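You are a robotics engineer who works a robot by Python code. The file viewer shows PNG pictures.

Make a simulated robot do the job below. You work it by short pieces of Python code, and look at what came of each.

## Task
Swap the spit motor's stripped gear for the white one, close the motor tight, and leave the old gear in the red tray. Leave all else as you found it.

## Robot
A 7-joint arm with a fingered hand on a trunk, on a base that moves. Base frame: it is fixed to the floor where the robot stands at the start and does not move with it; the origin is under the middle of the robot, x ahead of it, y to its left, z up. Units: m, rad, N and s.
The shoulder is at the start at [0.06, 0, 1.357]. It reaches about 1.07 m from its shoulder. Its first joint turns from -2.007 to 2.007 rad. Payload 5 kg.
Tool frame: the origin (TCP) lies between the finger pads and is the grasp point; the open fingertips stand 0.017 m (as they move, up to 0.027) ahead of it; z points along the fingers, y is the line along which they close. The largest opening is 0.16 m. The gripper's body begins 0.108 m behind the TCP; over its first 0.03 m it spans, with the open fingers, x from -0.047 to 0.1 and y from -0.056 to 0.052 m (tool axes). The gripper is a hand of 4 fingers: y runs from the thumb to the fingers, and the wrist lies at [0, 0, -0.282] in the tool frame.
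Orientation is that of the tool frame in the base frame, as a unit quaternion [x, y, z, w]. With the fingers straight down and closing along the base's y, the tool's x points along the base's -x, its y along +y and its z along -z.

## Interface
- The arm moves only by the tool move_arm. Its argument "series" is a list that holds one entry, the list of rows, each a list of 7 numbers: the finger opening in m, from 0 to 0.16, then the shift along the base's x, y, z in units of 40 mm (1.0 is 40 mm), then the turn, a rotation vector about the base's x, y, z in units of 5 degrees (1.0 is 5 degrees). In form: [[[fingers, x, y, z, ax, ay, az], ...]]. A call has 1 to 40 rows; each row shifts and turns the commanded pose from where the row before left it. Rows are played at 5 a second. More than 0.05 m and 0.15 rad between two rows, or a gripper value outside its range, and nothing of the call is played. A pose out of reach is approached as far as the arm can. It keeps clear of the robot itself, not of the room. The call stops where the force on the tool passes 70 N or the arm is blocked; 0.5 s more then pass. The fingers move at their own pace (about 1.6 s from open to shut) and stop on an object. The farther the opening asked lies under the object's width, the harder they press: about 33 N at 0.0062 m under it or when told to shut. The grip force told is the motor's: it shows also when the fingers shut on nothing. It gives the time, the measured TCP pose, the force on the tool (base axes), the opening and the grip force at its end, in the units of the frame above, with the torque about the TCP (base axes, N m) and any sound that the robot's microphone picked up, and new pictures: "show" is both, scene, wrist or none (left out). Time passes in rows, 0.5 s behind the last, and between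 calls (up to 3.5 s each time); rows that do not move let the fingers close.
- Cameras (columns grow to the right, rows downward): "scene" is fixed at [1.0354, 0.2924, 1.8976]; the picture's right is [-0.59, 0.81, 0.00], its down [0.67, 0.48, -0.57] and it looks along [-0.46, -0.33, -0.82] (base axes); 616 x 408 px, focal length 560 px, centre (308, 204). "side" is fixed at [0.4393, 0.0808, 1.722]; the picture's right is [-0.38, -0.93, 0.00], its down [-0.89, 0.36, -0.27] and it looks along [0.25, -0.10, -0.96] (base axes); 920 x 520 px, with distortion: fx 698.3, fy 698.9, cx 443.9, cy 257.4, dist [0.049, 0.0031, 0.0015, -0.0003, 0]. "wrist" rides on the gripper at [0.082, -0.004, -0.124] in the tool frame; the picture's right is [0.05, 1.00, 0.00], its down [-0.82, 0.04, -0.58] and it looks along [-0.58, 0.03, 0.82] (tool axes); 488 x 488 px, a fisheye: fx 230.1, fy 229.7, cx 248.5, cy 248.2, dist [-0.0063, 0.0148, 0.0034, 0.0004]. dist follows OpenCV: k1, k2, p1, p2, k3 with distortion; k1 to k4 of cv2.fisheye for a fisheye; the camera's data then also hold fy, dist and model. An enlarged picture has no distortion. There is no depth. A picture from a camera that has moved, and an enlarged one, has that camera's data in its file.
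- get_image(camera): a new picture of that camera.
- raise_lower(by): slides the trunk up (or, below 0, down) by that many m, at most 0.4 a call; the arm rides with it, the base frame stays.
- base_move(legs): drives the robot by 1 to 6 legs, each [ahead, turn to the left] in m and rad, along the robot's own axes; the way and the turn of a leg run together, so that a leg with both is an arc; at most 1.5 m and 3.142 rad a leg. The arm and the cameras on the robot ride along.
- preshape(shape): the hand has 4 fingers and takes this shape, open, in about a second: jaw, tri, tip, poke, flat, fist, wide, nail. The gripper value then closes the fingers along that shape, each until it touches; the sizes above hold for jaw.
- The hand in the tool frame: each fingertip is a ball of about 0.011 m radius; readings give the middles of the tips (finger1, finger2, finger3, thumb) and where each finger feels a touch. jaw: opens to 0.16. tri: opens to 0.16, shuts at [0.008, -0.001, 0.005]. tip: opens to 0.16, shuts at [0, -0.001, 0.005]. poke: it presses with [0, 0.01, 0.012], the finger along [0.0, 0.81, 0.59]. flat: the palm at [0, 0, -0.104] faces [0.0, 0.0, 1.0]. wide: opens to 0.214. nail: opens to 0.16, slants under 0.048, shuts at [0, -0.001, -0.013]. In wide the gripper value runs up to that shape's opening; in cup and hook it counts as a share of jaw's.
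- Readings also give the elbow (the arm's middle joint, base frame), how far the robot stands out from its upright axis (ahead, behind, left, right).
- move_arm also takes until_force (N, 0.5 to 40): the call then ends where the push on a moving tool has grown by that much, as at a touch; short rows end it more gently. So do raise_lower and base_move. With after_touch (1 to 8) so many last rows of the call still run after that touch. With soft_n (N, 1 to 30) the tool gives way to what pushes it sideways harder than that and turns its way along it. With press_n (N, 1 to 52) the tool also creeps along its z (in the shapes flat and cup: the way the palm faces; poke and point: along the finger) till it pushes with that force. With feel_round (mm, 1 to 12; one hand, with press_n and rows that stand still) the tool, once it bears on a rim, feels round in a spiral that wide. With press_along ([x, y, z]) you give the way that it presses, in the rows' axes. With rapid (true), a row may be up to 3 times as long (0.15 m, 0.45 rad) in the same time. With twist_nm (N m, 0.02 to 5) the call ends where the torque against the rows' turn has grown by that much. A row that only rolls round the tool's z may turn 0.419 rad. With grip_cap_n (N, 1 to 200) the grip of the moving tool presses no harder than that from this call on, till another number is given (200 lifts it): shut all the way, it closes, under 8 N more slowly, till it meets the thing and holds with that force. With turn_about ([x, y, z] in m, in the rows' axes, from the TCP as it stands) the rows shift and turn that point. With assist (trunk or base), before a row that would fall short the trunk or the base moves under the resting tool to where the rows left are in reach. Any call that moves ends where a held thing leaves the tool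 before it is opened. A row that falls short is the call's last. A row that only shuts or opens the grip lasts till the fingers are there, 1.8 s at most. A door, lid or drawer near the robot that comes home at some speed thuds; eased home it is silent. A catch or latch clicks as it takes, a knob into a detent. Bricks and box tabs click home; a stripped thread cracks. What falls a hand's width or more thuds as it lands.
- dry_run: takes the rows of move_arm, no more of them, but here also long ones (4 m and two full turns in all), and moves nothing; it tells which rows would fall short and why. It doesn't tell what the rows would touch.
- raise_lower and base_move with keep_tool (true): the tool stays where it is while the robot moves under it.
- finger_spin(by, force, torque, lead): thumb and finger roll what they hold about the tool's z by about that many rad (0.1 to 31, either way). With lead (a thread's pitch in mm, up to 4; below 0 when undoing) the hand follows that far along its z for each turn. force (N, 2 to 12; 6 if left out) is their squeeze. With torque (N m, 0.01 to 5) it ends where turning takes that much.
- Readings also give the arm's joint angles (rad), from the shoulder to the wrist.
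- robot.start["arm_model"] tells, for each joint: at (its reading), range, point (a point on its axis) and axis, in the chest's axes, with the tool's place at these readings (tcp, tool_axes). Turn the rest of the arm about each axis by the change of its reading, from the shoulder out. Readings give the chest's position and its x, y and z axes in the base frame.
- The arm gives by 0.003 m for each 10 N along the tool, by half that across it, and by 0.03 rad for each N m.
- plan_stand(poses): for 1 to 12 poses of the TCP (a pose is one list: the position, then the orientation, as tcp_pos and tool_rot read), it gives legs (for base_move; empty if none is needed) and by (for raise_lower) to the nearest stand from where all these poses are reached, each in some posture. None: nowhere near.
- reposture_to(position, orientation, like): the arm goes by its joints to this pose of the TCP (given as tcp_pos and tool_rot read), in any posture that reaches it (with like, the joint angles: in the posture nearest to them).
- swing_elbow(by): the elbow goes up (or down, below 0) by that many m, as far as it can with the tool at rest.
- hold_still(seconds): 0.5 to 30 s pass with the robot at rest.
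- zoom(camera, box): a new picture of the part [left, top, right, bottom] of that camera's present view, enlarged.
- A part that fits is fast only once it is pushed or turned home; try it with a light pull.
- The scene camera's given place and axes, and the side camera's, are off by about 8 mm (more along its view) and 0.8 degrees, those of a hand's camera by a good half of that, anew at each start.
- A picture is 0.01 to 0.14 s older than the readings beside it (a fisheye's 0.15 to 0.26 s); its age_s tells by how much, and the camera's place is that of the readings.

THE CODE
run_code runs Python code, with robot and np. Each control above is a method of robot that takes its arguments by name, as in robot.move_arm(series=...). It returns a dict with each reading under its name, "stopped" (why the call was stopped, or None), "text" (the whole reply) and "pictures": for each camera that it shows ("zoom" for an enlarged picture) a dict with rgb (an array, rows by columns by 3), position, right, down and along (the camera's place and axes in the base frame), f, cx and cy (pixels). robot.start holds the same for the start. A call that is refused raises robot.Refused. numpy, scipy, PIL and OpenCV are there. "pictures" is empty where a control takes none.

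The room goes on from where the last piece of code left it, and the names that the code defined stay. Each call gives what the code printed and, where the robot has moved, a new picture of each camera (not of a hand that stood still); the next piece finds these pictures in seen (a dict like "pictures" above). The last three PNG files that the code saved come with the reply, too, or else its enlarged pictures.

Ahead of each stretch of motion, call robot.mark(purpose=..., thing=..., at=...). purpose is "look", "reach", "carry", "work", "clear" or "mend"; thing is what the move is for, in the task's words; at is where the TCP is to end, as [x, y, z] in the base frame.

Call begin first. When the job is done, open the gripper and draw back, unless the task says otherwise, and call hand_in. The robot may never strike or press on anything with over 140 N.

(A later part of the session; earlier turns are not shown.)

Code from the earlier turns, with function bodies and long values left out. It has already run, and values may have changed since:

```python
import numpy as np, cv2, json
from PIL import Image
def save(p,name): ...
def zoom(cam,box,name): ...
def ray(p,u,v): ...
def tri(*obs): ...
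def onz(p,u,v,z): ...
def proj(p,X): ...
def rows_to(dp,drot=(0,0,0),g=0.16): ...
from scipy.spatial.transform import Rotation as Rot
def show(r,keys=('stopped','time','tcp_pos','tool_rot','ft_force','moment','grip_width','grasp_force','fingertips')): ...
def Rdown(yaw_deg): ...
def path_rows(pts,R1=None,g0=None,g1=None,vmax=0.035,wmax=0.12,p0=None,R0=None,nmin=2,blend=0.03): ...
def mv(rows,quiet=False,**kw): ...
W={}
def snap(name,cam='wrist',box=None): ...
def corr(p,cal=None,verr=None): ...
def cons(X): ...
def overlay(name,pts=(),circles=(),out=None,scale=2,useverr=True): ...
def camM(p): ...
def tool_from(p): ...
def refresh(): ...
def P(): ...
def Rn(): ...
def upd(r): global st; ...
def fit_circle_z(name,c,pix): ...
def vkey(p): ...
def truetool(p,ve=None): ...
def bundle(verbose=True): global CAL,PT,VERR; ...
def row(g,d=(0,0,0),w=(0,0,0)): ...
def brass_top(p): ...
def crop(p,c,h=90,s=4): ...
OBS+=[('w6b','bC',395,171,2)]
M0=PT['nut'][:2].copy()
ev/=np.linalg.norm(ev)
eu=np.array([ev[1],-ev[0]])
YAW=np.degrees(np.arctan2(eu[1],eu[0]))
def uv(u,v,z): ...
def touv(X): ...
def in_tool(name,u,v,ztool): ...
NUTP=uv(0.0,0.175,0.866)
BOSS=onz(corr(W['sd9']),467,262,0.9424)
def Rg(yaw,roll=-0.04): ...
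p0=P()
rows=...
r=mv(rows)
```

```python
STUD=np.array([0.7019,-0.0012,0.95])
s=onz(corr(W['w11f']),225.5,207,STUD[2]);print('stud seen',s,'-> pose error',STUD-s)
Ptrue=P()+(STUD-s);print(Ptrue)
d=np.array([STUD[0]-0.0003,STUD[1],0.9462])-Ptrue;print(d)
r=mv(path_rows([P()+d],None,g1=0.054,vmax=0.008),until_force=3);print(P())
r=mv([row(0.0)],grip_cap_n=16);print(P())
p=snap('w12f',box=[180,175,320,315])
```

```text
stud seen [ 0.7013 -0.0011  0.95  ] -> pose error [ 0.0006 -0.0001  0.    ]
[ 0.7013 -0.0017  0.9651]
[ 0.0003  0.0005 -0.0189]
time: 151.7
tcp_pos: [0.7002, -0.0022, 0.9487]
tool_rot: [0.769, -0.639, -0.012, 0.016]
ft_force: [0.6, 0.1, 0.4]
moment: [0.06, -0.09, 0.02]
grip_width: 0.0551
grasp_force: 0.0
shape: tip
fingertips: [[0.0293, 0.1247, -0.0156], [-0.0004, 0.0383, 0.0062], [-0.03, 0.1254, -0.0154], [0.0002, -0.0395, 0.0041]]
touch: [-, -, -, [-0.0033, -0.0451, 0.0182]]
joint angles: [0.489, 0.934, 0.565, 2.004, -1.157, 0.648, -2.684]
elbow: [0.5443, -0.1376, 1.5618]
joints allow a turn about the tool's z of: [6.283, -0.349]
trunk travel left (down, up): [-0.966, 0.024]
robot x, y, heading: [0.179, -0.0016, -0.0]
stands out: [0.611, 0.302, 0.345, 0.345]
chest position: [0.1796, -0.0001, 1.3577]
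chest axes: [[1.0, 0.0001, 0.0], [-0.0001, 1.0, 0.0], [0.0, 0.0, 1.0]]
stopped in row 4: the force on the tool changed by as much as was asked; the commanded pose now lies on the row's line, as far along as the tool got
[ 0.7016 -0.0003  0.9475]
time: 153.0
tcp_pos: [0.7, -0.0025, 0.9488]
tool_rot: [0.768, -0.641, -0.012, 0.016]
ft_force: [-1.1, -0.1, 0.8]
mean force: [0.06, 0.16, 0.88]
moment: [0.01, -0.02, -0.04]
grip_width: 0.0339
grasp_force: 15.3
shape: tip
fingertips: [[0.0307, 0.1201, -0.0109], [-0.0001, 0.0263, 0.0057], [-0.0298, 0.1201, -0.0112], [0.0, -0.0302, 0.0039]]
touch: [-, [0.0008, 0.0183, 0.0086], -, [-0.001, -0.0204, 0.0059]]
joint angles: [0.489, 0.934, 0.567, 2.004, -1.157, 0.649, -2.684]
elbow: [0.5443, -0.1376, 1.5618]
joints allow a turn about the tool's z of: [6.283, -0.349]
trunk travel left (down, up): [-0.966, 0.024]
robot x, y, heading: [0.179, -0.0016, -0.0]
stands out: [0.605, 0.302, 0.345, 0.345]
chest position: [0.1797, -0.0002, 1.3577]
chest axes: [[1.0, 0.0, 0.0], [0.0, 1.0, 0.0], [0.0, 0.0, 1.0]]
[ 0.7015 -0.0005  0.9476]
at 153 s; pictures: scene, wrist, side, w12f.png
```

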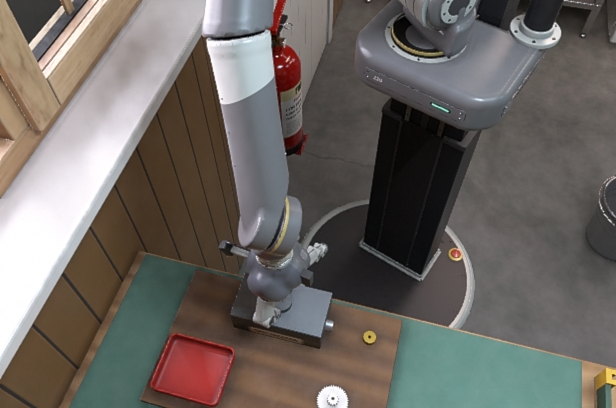

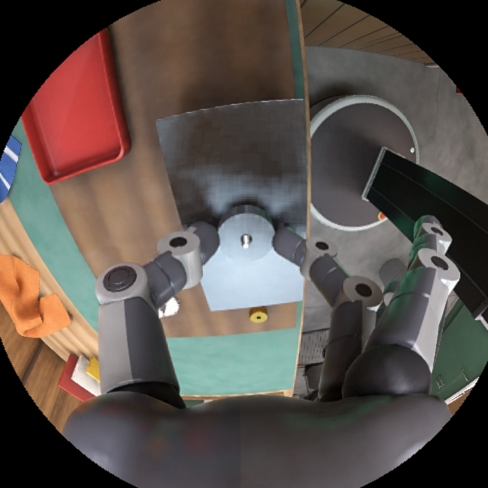

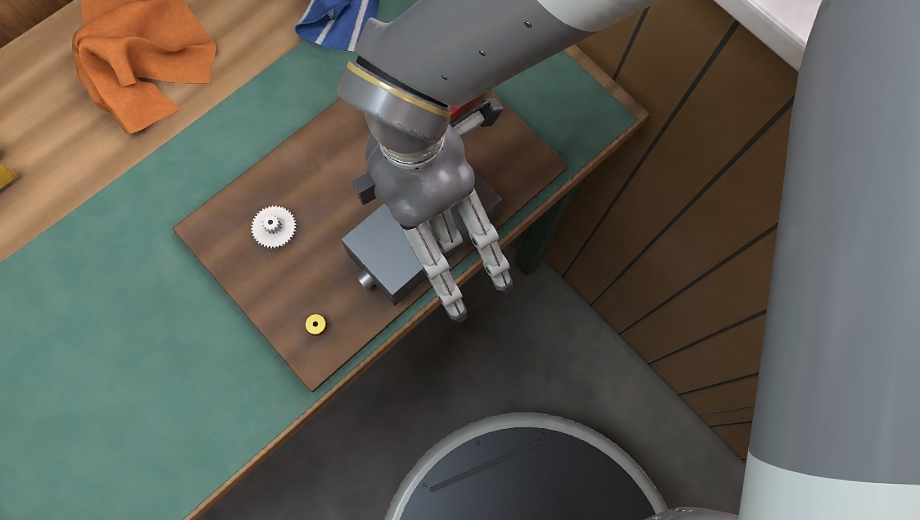

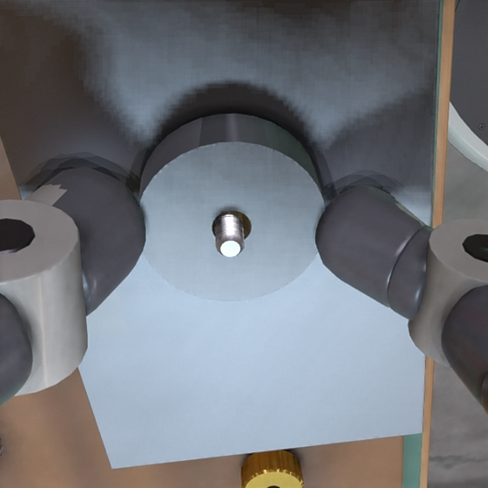

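```python
LIDGRASP=(P(),Rn())
snap('w12a',box=[140,85,330,330])
robot.mark(purpose='carry',thing="spit motor's lid",at=list(uv(0.02,0.34,0.905)))
r=mv([row(0,(0,0,.002)),row(0,(0,0,.004)),row(0,(0,0,.004)),row(0),row(0),row(0)]);print(P())
p=snap('w13f',box=[180,175,320,315])
p=snap('sc13','scene',box=[215,255,355,365])
```

```text
time: 154.4
tcp_pos: [0.6979, -0.0022, 0.9579]
tool_rot: [0.766, -0.643, -0.016, 0.019]
ft_force: [-3.0, 0.6, -1.3]
mean force: [-2.71, 0.96, -1.41]
moment: [0.0, 0.03, -0.02]
grip_width: 0.0252
grasp_force: 16.4
shape: tip
fingertips: [[0.0295, 0.0951, 0.0042], [-0.0002, 0.0178, 0.0043], [-0.0304, 0.095, 0.004], [-0.0002, -0.0219, 0.0013]]
touch: [-, [0.004, 0.0159, 0.016], -, [-0.0036, -0.0245, 0.0171]]
joint angles: [0.501, 0.918, 0.585, 2.005, -1.136, 0.677, -2.71]
elbow: [0.5374, -0.1374, 1.5661]
joints allow a turn about the tool's z of: [6.283, -0.349]
trunk travel left (down, up): [-0.966, 0.024]
robot x, y, heading: [0.179, -0.0016, -0.0]
stands out: [0.601, 0.302, 0.345, 0.345]
chest position: [0.1796, -0.0001, 1.3577]
chest axes: [[1.0, 0.0001, 0.0], [-0.0001, 1.0, -0.0001], [0.0, 0.0001, 1.0]]
[ 0.7014 -0.0013  0.9575]
at 154 s; pictures: scene, wrist, side, w12a.png, w13f.png, sc13.png
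```

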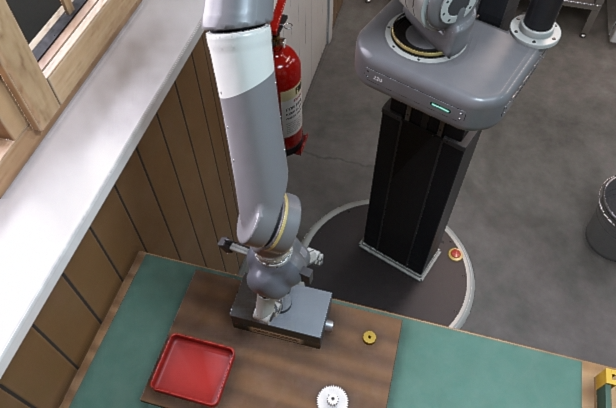

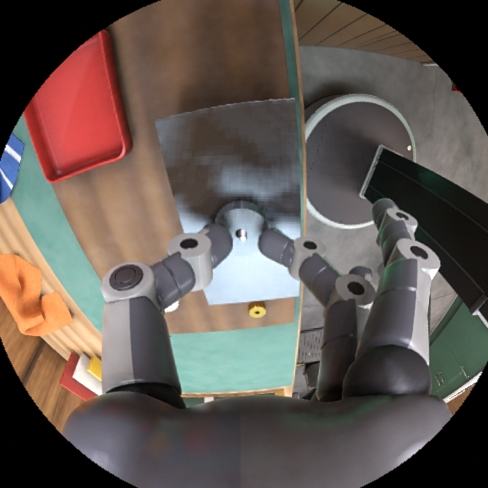

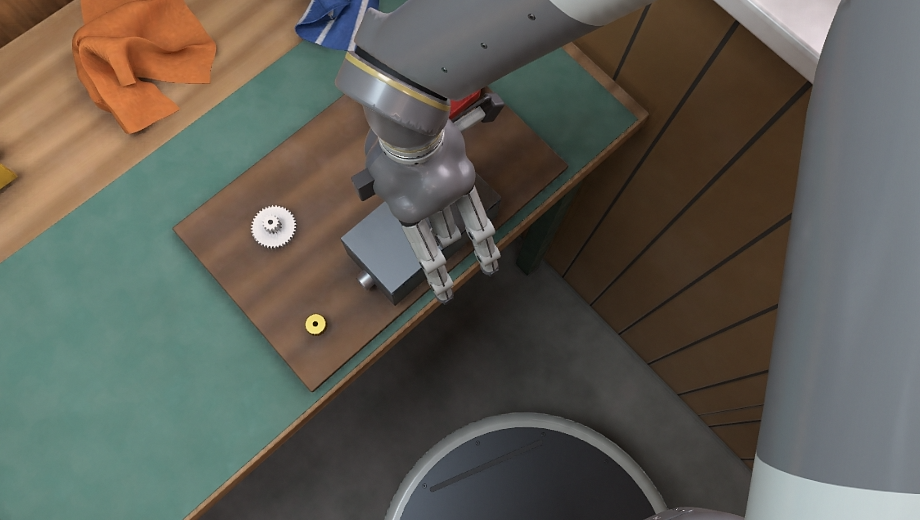

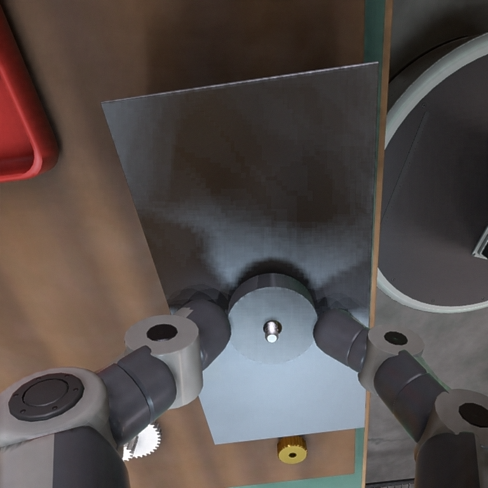

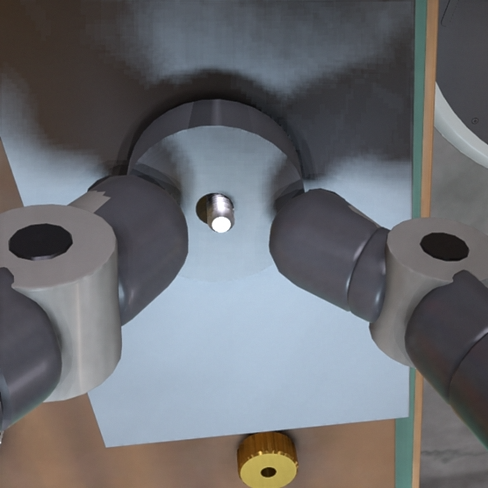

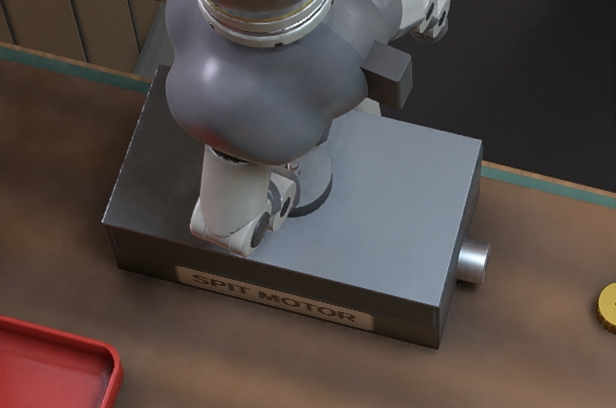

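```python
p=corr(W['z2'])
for z in (.890,.895,.90,.905): print(z,proj(p,np.r_[PT['A'][:2],z]),proj(corr(W['w4B']),np.r_[PT['B'][:2],z]))
robot.mark(purpose='mend',thing="spit motor's lid",at=list(uv(0,0,0.920)))
r=upd(robot.preshape(shape='jaw'));print(r['text']);print(P())
p=snap('w14a',box=[140,85,330,330])
```

```text
0.89 [112.7482 251.0904] [308.7344 157.7396]
0.895 [111.6321 247.2894] [294.9493 164.633 ]
0.9 [110.5074 243.4594] [280.5146 171.8512]
0.905 [109.3742 239.6001] [265.3835 179.4176]
time: 155.3
tcp_pos: [0.7004, -0.0021, 0.9589]
tool_rot: [0.766, -0.642, -0.015, 0.018]
ft_force: [0.2, 0.3, 0.0]
moment: [0.03, -0.02, -0.04]
grip_width: 0.1598
grasp_force: 0.1
shape: jaw
fingertips: [[0.0303, 0.0908, 0.0055], [0.0007, 0.0869, 0.0073], [-0.0298, 0.0906, 0.0061], [-0.0002, -0.0867, 0.0069]]
joint angles: [0.501, 0.916, 0.585, 2.004, -1.138, 0.675, -2.71]
elbow: [0.5374, -0.1374, 1.5661]
trunk travel left (down, up): [-0.966, 0.024]
robot x, y, heading: [0.179, -0.0016, -0.0]
stands out: [0.623, 0.302, 0.345, 0.345]
chest position: [0.1797, -0.0002, 1.3577]
chest axes: [[1.0, 0.0, 0.0], [0.0, 1.0, 0.0], [0.0, 0.0, 1.0]]
[ 0.7016 -0.0024  0.9585]
at 155 s; pictures: scene, wrist, side, w14a.png
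```

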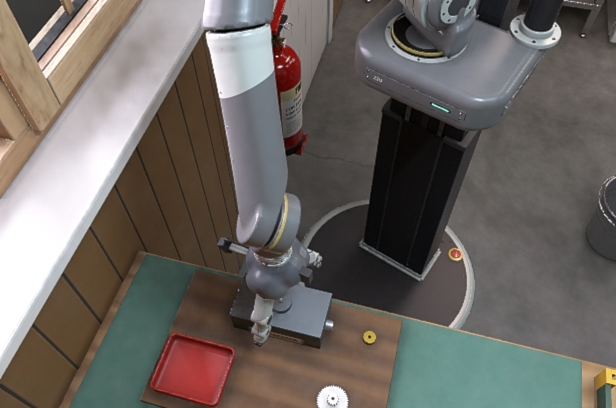

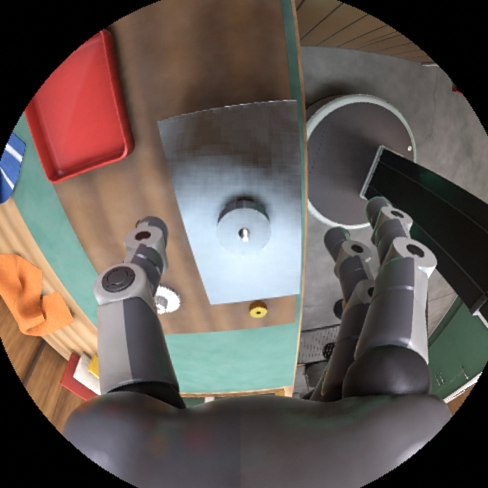

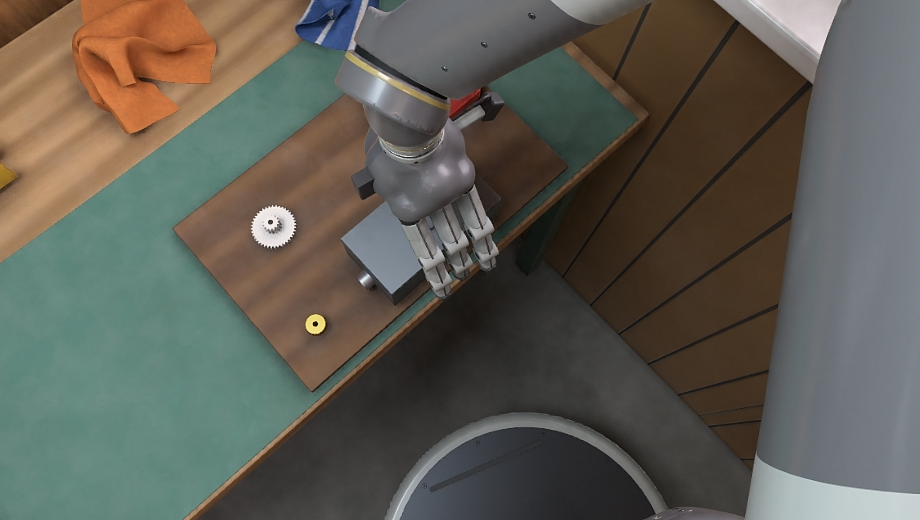

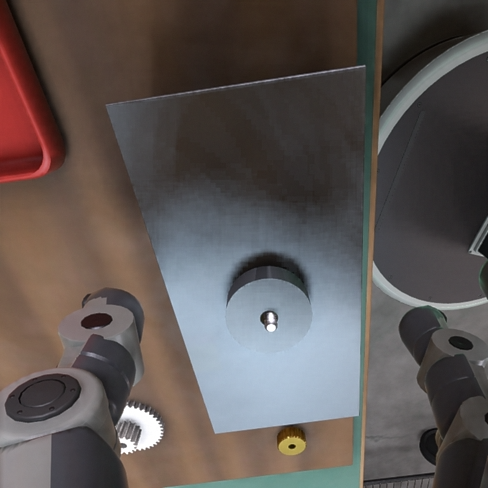

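```python
p=corr(W['w14a'])
cs={k:onz(p,*px,0.9291) for k,px in dict(A=(106,104),B=(366,66),C=(359,415),D=(215,433)).items()}
s=onz(p,271.5,327,STUD[2]);err=STUD-s;print('err',err)
for k in cs: print(k,touv(cs[k]+err))
e=(cs['C']-cs['B']+cs['D']-cs['A']);yl=np.degrees(np.arctan2(e[1],e[0]));print(yl)
LC=np.mean(list(cs.values()),0)+err;print(LC)
Ptrue=P()+err
d=np.r_[STUD[:2],0.920]-Ptrue
rows=path_rows([P()+d],Rdown(YAW+90),g0=0.16,g1=0.115,vmax=0.012,wmax=0.06)
print(robot.dry_run(series=[rows])['text'])
r=mv(rows,quiet=True);print(r['stopped'],r['ft_force'],P())
r=mv([row(0.0)],grip_cap_n=20);print(P(),(Rn()*Rdown(YAW+90).inv()).as_rotvec())
p=snap('w15a',box=[130,85,350,350])
```

```text
err [0.0004 0.0003 0.    ]
A [ 0.047  -0.089   0.9291]
B [-0.0456 -0.0888  0.9291]
C [-0.0454  0.0876  0.9291]
D [0.0467 0.0879 0.9291]
110.24205205397324
[ 0.7028 -0.0016  0.9291]
every row is in reach
fingertips at the last pose, as now bent (base frame): [[0.625, -0.061, 0.915], [0.618, -0.031, 0.914], [0.604, -0.004, 0.915], [0.782, 0.029, 0.913]]
None [0.6, 1.0, 0.0] [0.7012 0.0006 0.9218]
time: 159.0
tcp_pos: [0.6994, -0.0005, 0.9206]
tool_rot: [0.819, -0.574, -0.002, 0.0]
ft_force: [-1.4, -1.3, 0.1]
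mean force: [-0.97, -0.4, -0.01]
moment: [0.0, 0.04, 0.0]
grip_width: 0.0862
grasp_force: 20.5
shape: jaw
fingertips: [[0.0302, 0.0544, 0.0055], [0.0, 0.054, 0.0058], [-0.031, 0.0547, 0.0063], [-0.0001, -0.0557, 0.0042]]
touch: [[0.0299, 0.0448, 0.0062], [0.0003, 0.0455, 0.0058], [-0.0297, 0.046, 0.006], [0.0007, -0.047, 0.0038]]
joint angles: [0.464, 0.981, 0.518, 2.007, -1.253, 0.552, -2.723]
elbow: [0.5545, -0.1343, 1.5463]
joints allow a turn about the tool's z of: [6.283, -0.349]
trunk travel left (down, up): [-0.966, 0.024]
robot x, y, heading: [0.179, -0.0016, -0.0]
stands out: [0.614, 0.302, 0.345, 0.345]
chest position: [0.1796, -0.0003, 1.3577]
chest axes: [[1.0, 0.0, 0.0], [0.0, 1.0, 0.0001], [0.0, -0.0001, 1.0]]
[0.7007 0.0005 0.9213] [ 0.0028  0.0027 -0.005 ]
at 159 s; pictures: scene, wrist, side, w15a.png
```

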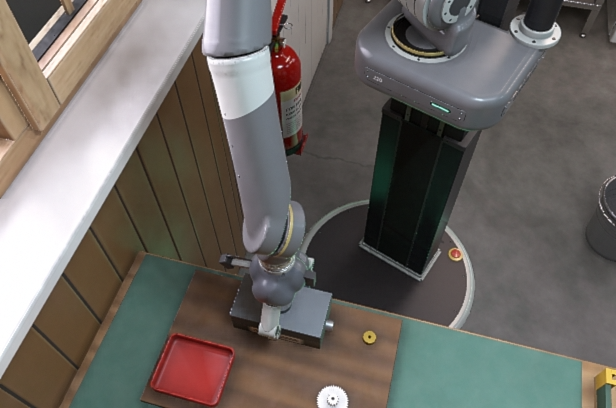

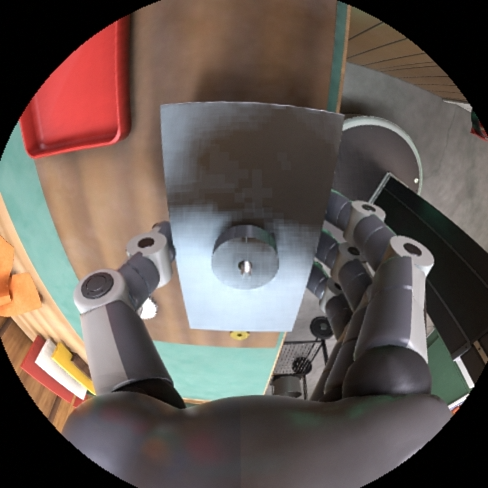

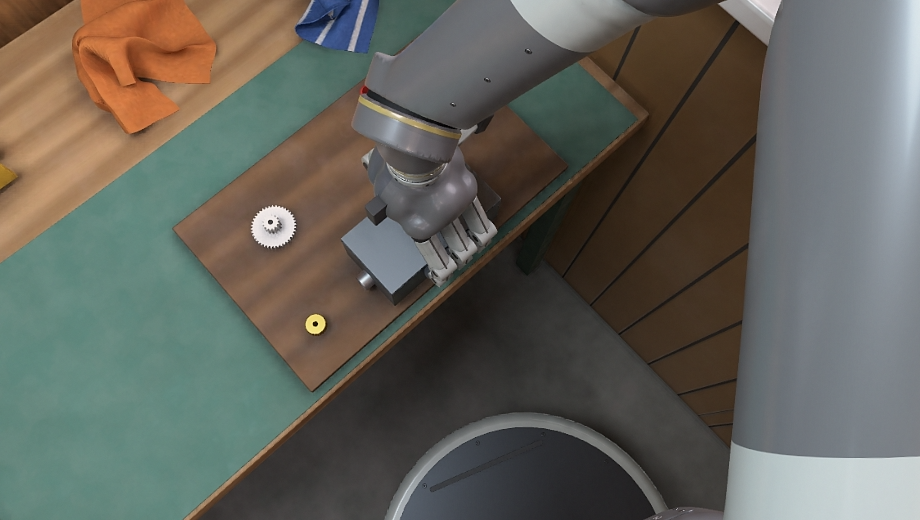

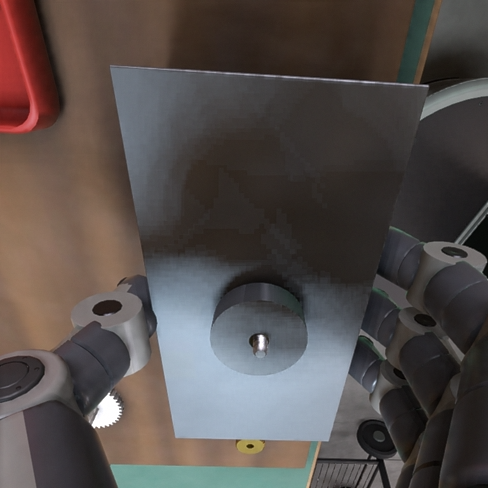

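```python
LIDGRASP=(P(),Rn(),r['tcp_pos'])
robot.mark(purpose='carry',thing="spit motor's lid",at=list(uv(0.02,0.34,0.88)))
rows=[row(0,(-.0002,0,.003)),row(0,(0,0,.005))]+[row(0,(0,0,.005))]*12+[row(0)]*2
r=mv(rows,until_force=14);print(P())
p=snap('w16a',box=[130,85,350,350])
p=snap('sc16','scene',box=[215,255,355,365])
```

```text
time: 160.2
tcp_pos: [0.7, -0.0013, 0.9218]
tool_rot: [0.819, -0.574, -0.001, -0.001]
ft_force: [1.1, 0.0, -0.1]
moment: [0.02, -0.03, 0.0]
grip_width: 0.0862
grasp_force: 19.9
shape: jaw
fingertips: [[0.029, 0.0536, 0.0059], [0.0007, 0.0532, 0.0059], [-0.0305, 0.0532, 0.0055], [0.0004, -0.0568, 0.0042]]
touch: [[0.0297, 0.0452, 0.0058], [-0.0001, 0.0447, 0.0059], [-0.0305, 0.045, 0.0059], [-0.0002, -0.0472, 0.0036]]
joint angles: [0.464, 0.979, 0.518, 2.007, -1.253, 0.548, -2.721]
elbow: [0.5545, -0.1343, 1.5463]
joints allow a turn about the tool's z of: [6.283, -0.349]
trunk travel left (down, up): [-0.966, 0.024]
robot x, y, heading: [0.179, -0.0016, -0.0]
stands out: [0.614, 0.302, 0.345, 0.345]
chest position: [0.18, -0.0002, 1.3578]
chest axes: [[1.0, 0.0001, -0.0003], [-0.0001, 1.0, 0.0], [0.0003, 0.0, 1.0]]
stopped in row 3: the force on the tool changed by as much as was asked; the commanded pose now lies on the row's line, as far along as the tool got
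[0.7013 0.0005 0.9215]
at 160 s; pictures: scene, wrist, side, w16a.png, sc16.png
```

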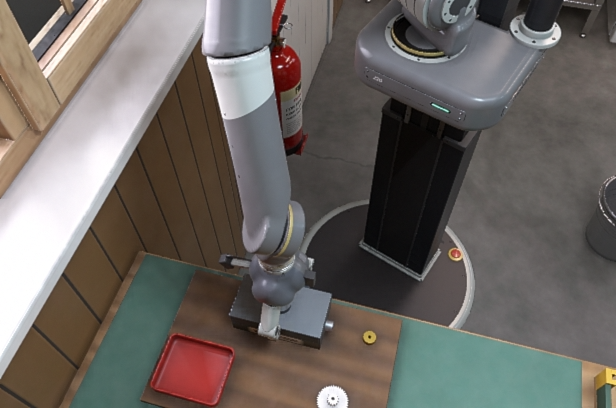

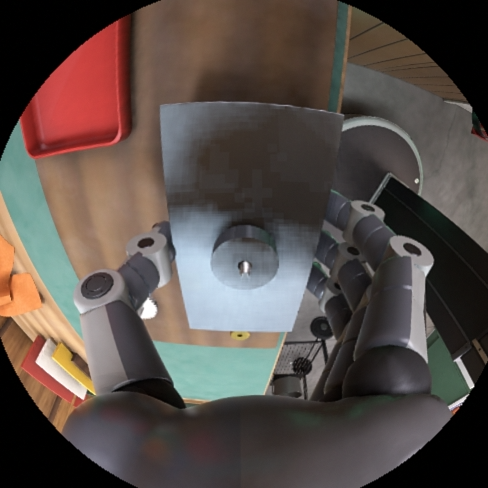

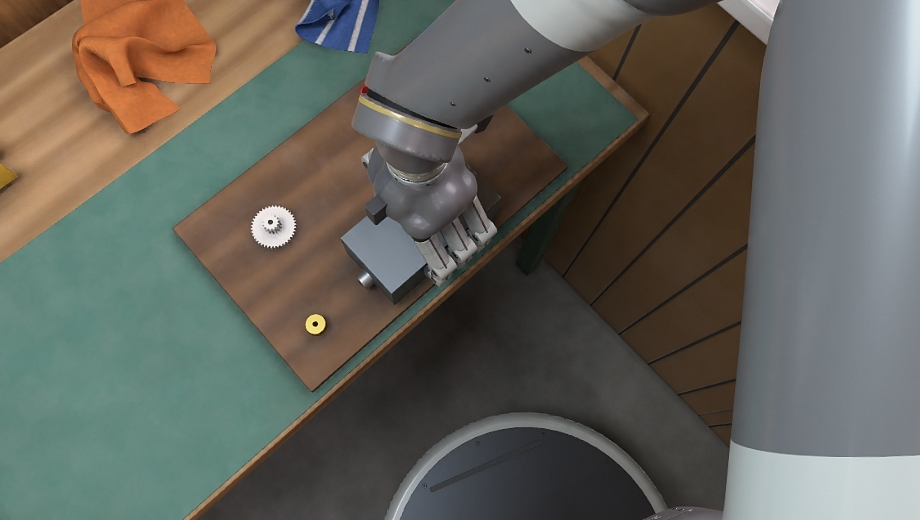

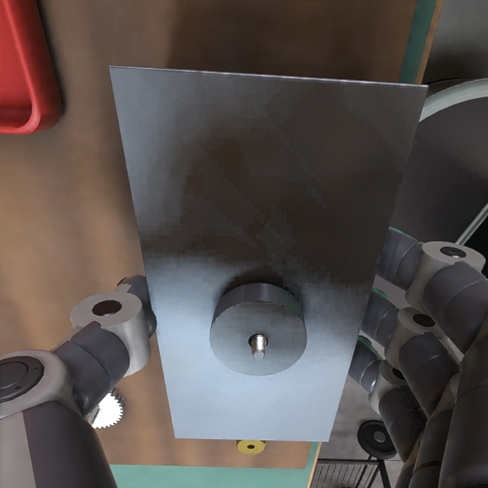

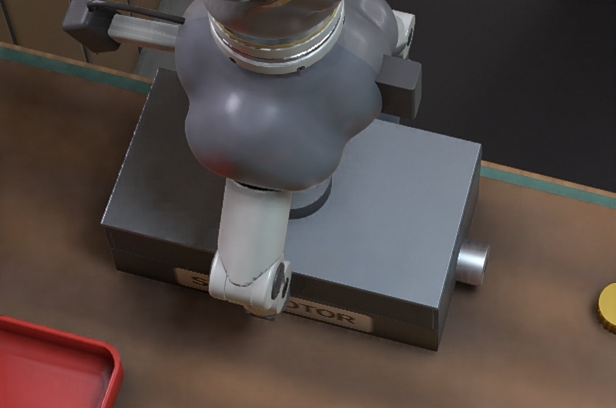

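```python
p=snap('sd16','side',box=[330,220,420,315])
Image.fromarray(np.vstack([W['b3']['rgb'],p['rgb']])).save('cmp2.png')
p=snap('sc16b','scene',box=[222,295,292,345]);q=snap('sc16c','scene',box=[280,305,350,355])
Image.fromarray(np.clip(np.vstack([p['rgb'],q['rgb']]).astype(float)*1.8,0,255).astype(np.uint8)).resize((1108,1468),Image.BICUBIC).save('cmp.png')
p=snap('w16n',box=[210,225,280,295])
import os
for f in ('sd16.png','sc16b.png','sc16c.png'): os.remove(f)
```

```text
at 160 s; pictures: cmp2.png, cmp.png, w16n.png
```

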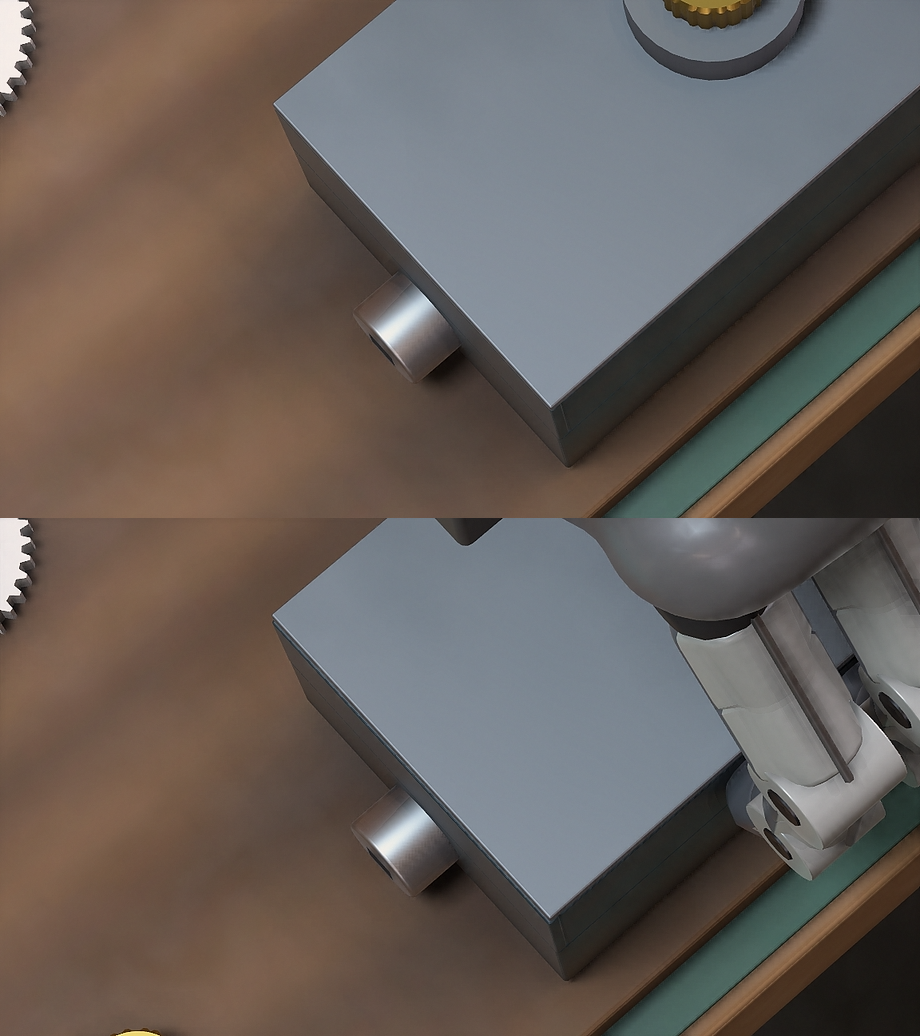

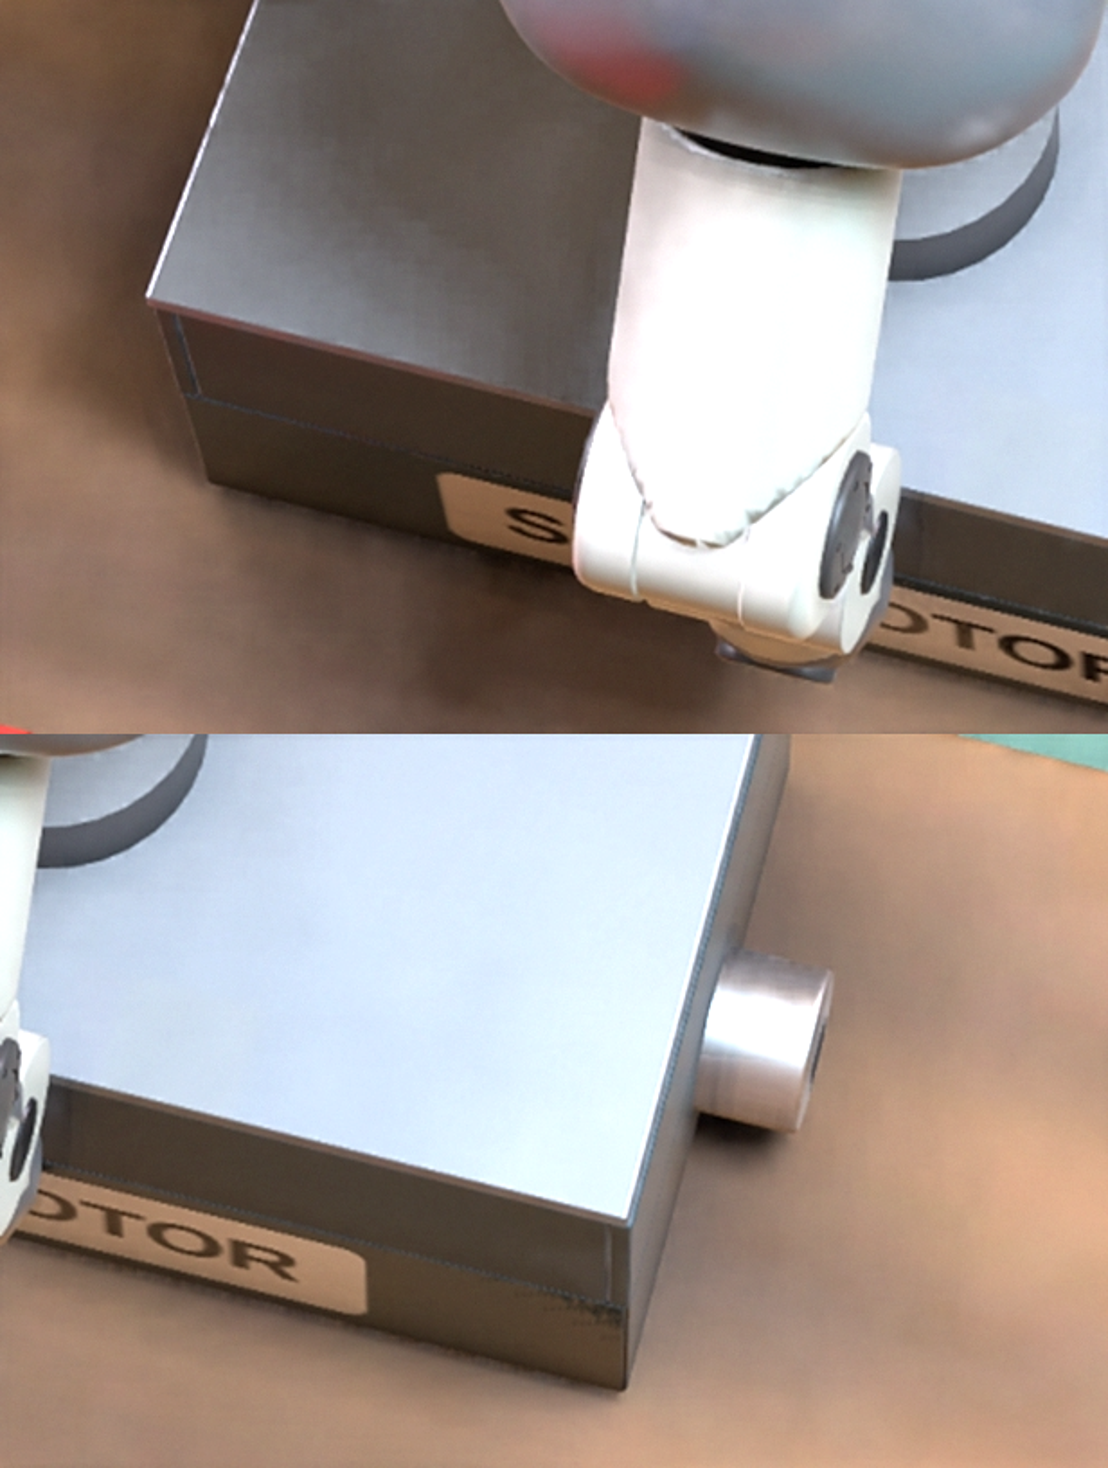

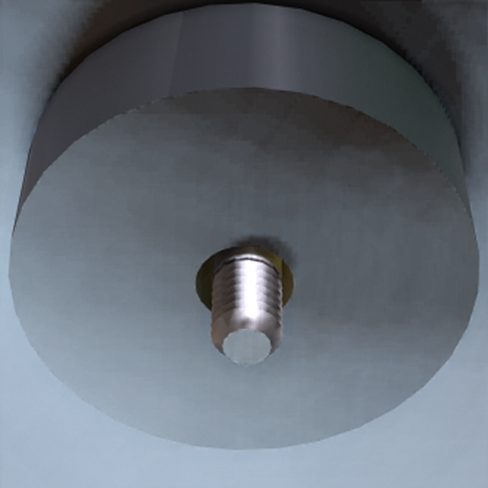

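```python
robot.mark(purpose='mend',thing="spit motor's lid",at=list(uv(0,0,0.968)))
r=mv([row(.115)],quiet=True)
r=mv(path_rows([P()+[0,0,0.047]],None,g0=0.115,g1=0.15,vmax=0.02),quiet=True)
r=upd(robot.preshape(shape='nail'));print(r['fingertips'])
r=mv([row(.048)]);print(P())
p=snap('w17f',box=[170,170,330,330])
p=snap('sc17','scene',box=[235,265,335,335])
```

```text
[[0.0307, 0.1219, -0.0121], [-0.0001, 0.091, 0.0056], [-0.0295, 0.1223, -0.0143], [-0.0002, -0.092, 0.0032]]
time: 166.4
tcp_pos: [0.7001, -0.0009, 0.9697]
tool_rot: [0.819, -0.574, -0.002, 0.0]
ft_force: [-0.7, 0.6, 0.6]
mean force: [0.0, 0.03, 0.05]
moment: [-0.02, -0.01, -0.02]
grip_width: 0.0479
grasp_force: 0.1
shape: nail
fingertips: [[0.0294, 0.1213, -0.0113], [0.0, 0.0336, -0.0117], [-0.0295, 0.1241, -0.0149], [-0.0004, -0.0366, -0.0119]]
joint angles: [0.527, 0.885, 0.602, 2.049, -1.175, 0.627, -2.824]
elbow: [0.5266, -0.1418, 1.5778]
joints allow a turn about the tool's z of: [6.283, -0.175]
trunk travel left (down, up): [-0.966, 0.024]
robot x, y, heading: [0.179, -0.0016, -0.0]
stands out: [0.615, 0.302, 0.345, 0.345]
chest position: [0.1798, -0.0002, 1.3577]
chest axes: [[1.0, 0.0, -0.0001], [0.0, 1.0, 0.0], [0.0001, 0.0, 1.0]]
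[ 0.7013 -0.0007  0.9683]
at 166 s; pictures: scene, wrist, side, w17f.png, sc17.png
```

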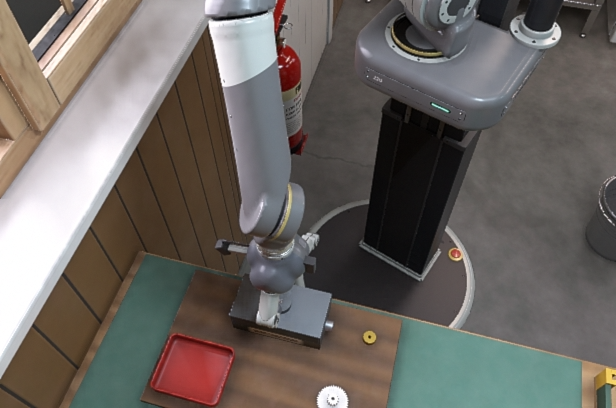

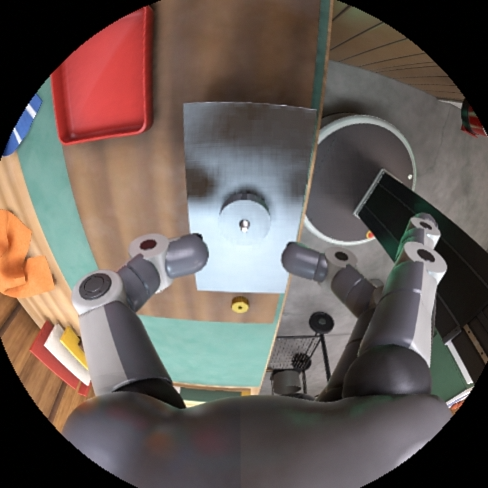

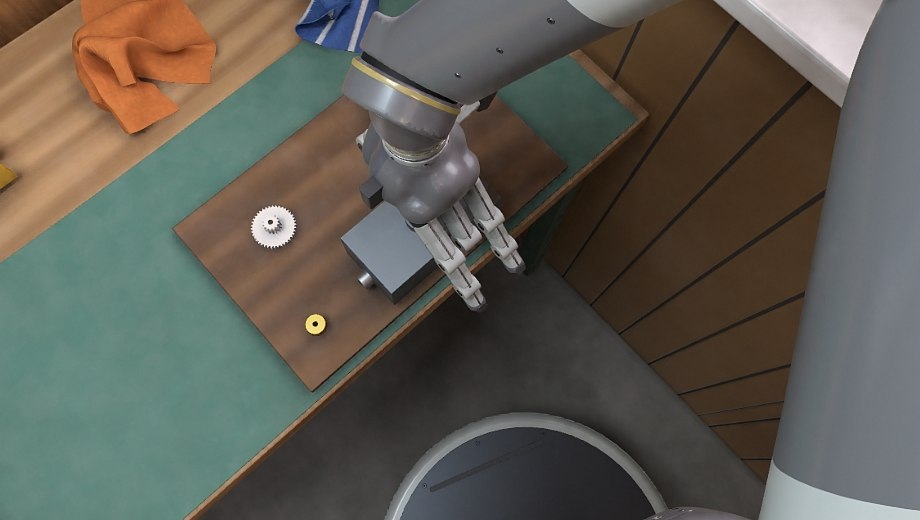

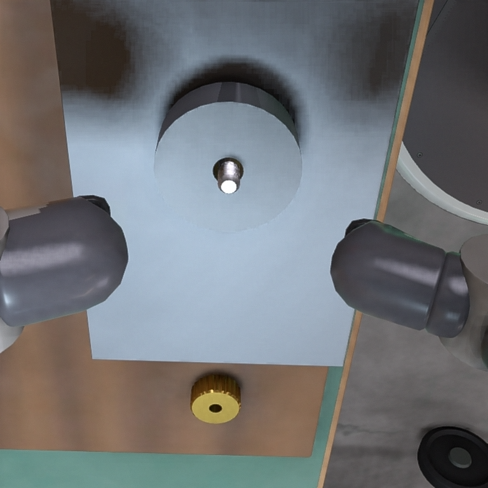

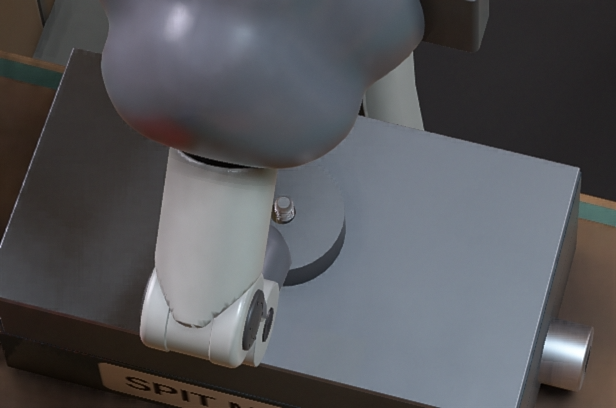

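```python
snap('w17t',box=[150,220,220,290]);snap('w17g',box=[272,222,342,292])
for k in ('w17t','w17g'):
    im=W[k]['rgb'].astype(float);im=255*(im/255)**0.6
    Image.fromarray(im.astype(np.uint8)).resize((976,976),Image.BICUBIC).save(k+'.png')
snap('sd17','side',box=[430,240,550,330])
```

```text
at 166 s; pictures: w17t.png, w17g.png, sd17.png
```

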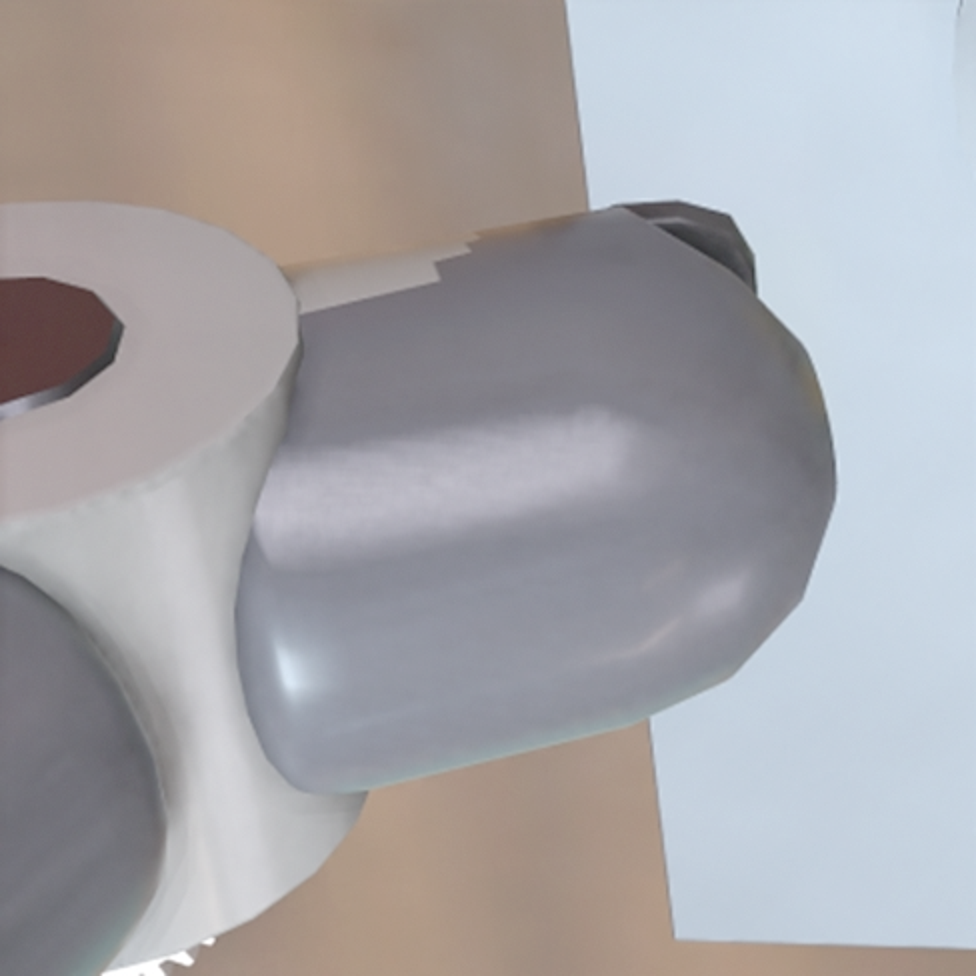

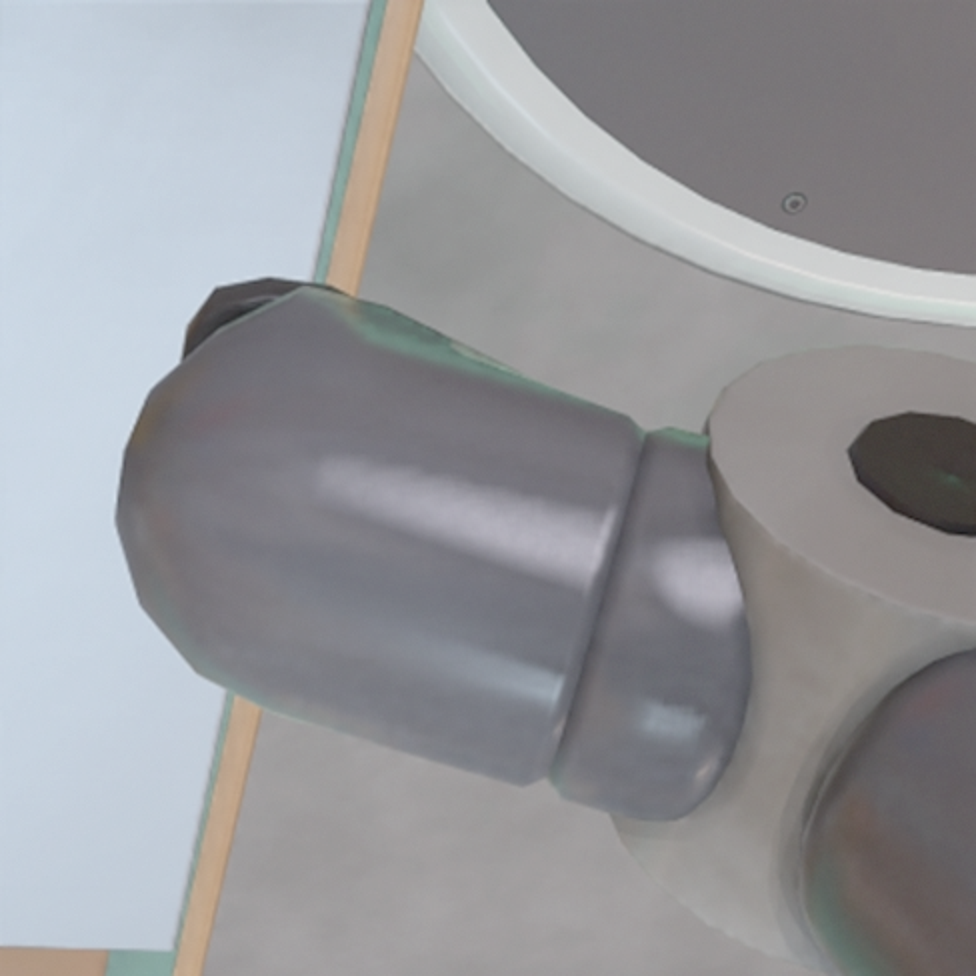

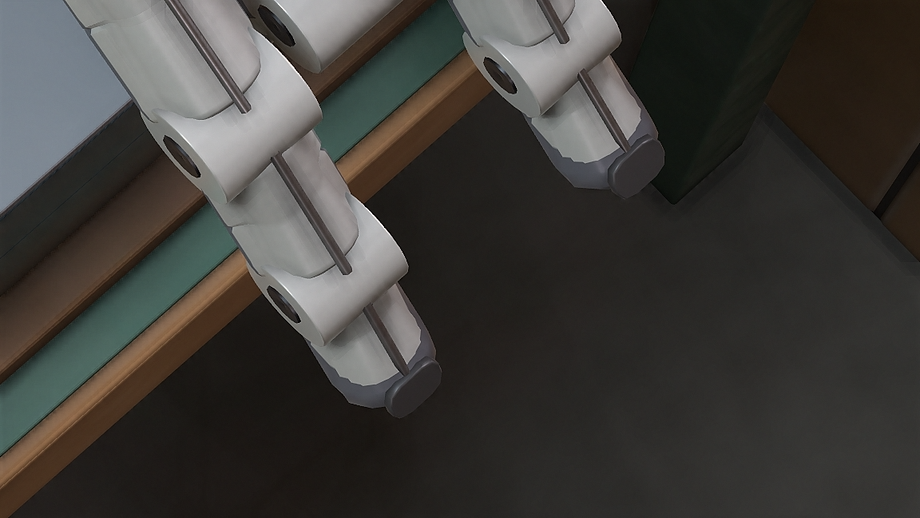

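```python
def in_toolx(name,u,v,x):
    p=corr(W[name],None,{});o,d=ray(p,u,v);o=p['rot'].inv().apply(o-p['tcp']);d=p['rot'].inv().apply(d);return o+d*(x-o[0])/d[0]
print('thumb pad',in_toolx('w17t',836/2,480/2,0),'nail',[in_toolx('w17t',755/2,270/2,x) for x in (.002,.004)],[in_toolx('w17t',733/2,213/2,x) for x in (.004,.006)],in_toolx('w17t',680/2,200/2,.0065))
print('finger pad',in_toolx('w17g',116/2,505/2,0),'nail',[in_toolx('w17g',184/2,345/2,x) for x in (.002,.004)],[in_toolx('w17g',214/2,289/2,x) for x in (.004,.006)],in_toolx('w17g',270/2,278/2,.006))
print('tip: thumb',in_toolx('w12f',145,235,0),'finger',in_toolx('w12f',316,238,0))
print('tip nut: thumb',in_toolx('w7f',172,232,0),'finger',in_toolx('w7f',296,238,0))
print('boss in tool at w12',in_tool('w12f',231,224,.006))
print('stud now',tri((corr(W['w17f']),229,186),(corr(W['sc17']),284.5,202.5)),onz(corr(W['sc17']),284.5,202.5,.95),onz(corr(W['w17f']),229,186,.95))
```

```text
thumb pad [ 0.     -0.0233 -0.0133] nail [array([ 0.002 , -0.0296,  0.0022]), array([ 0.004 , -0.029 , -0.0009])] [array([ 0.004 , -0.031 ,  0.0046]), array([ 0.006 , -0.0304,  0.0014])] [ 0.0065 -0.0331  0.0016]
finger pad [ 0.      0.0217 -0.0145] nail [array([ 0.002 ,  0.0263, -0.0033]), array([ 0.004 ,  0.0256, -0.0063])] [array([ 0.004 ,  0.0279, -0.001 ]), array([ 0.006 ,  0.0272, -0.004 ])] [ 0.006   0.0302 -0.0028]
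tip: thumb [ 0.     -0.0179  0.0019] finger [0.     0.0178 0.0035]
tip nut: thumb [ 0.     -0.0101  0.0027] finger [0.     0.0117 0.0025]
boss in tool at w12 [ 0.001  -0.0002  0.006 ]
stud now (array([ 0.7028, -0.0009,  0.9497]), [np.float64(0.00020454957645678882), np.float64(0.0002045495764569844)]) [ 0.7031 -0.0008  0.95  ] [ 0.7026 -0.0009  0.95  ]
at 166 s; pictures: none, as the robot has not moved
```

```python
STUD=np.array([0.7028,-0.0009,0.95])
err=STUD-onz(corr(W['w17f']),229,186,.95);Ptrue=P()+err
d=np.r_[STUD[:2],0.936]-Ptrue
r=mv(path_rows([P()+d],Rg(YAW+90,0.05),g1=0.048,vmax=0.012),quiet=True);print(P(),r['ft_force'],r.get('touch'))
r=mv([row(.048,(0,0,-.0015))]*8,until_force=3);print(P())
p=snap('w18f',box=[180,190,320,330])
```

```text
[ 0.7023 -0.0005  0.9367] [-0.4, 0.7, -0.1] None
time: 169.7
tcp_pos: [0.7005, -0.0002, 0.9298]
tool_rot: [0.822, -0.569, 0.014, -0.017]
ft_force: [-0.1, -0.7, 1.0]
moment: [0.01, 0.03, 0.01]
grip_width: 0.0484
grasp_force: 0.0
shape: nail
fingertips: [[0.0307, 0.125, -0.0151], [-0.0002, 0.0337, -0.0112], [-0.03, 0.1247, -0.0157], [0.0005, -0.0374, -0.0137]]
touch: [-, [-0.0022, 0.0279, -0.0004], -, -]
joint angles: [0.456, 0.937, 0.494, 2.053, -1.286, 0.475, -2.648]
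elbow: [0.5448, -0.1292, 1.5584]
joints allow a turn about the tool's z of: [6.283, -0.349]
trunk travel left (down, up): [-0.966, 0.024]
robot x, y, heading: [0.179, -0.0016, -0.0]
stands out: [0.613, 0.302, 0.345, 0.345]
chest position: [0.1797, -0.0002, 1.3577]
chest axes: [[1.0, 0.0, 0.0], [0.0, 1.0, 0.0], [0.0, 0.0, 1.0]]
stopped in row 7: the force on the tool changed by as much as was asked; the commanded pose now lies on the row's line, as far along as the tool got
[ 0.7026 -0.0014  0.9284]
at 170 s; pictures: scene, wrist, side, w18f.png
```

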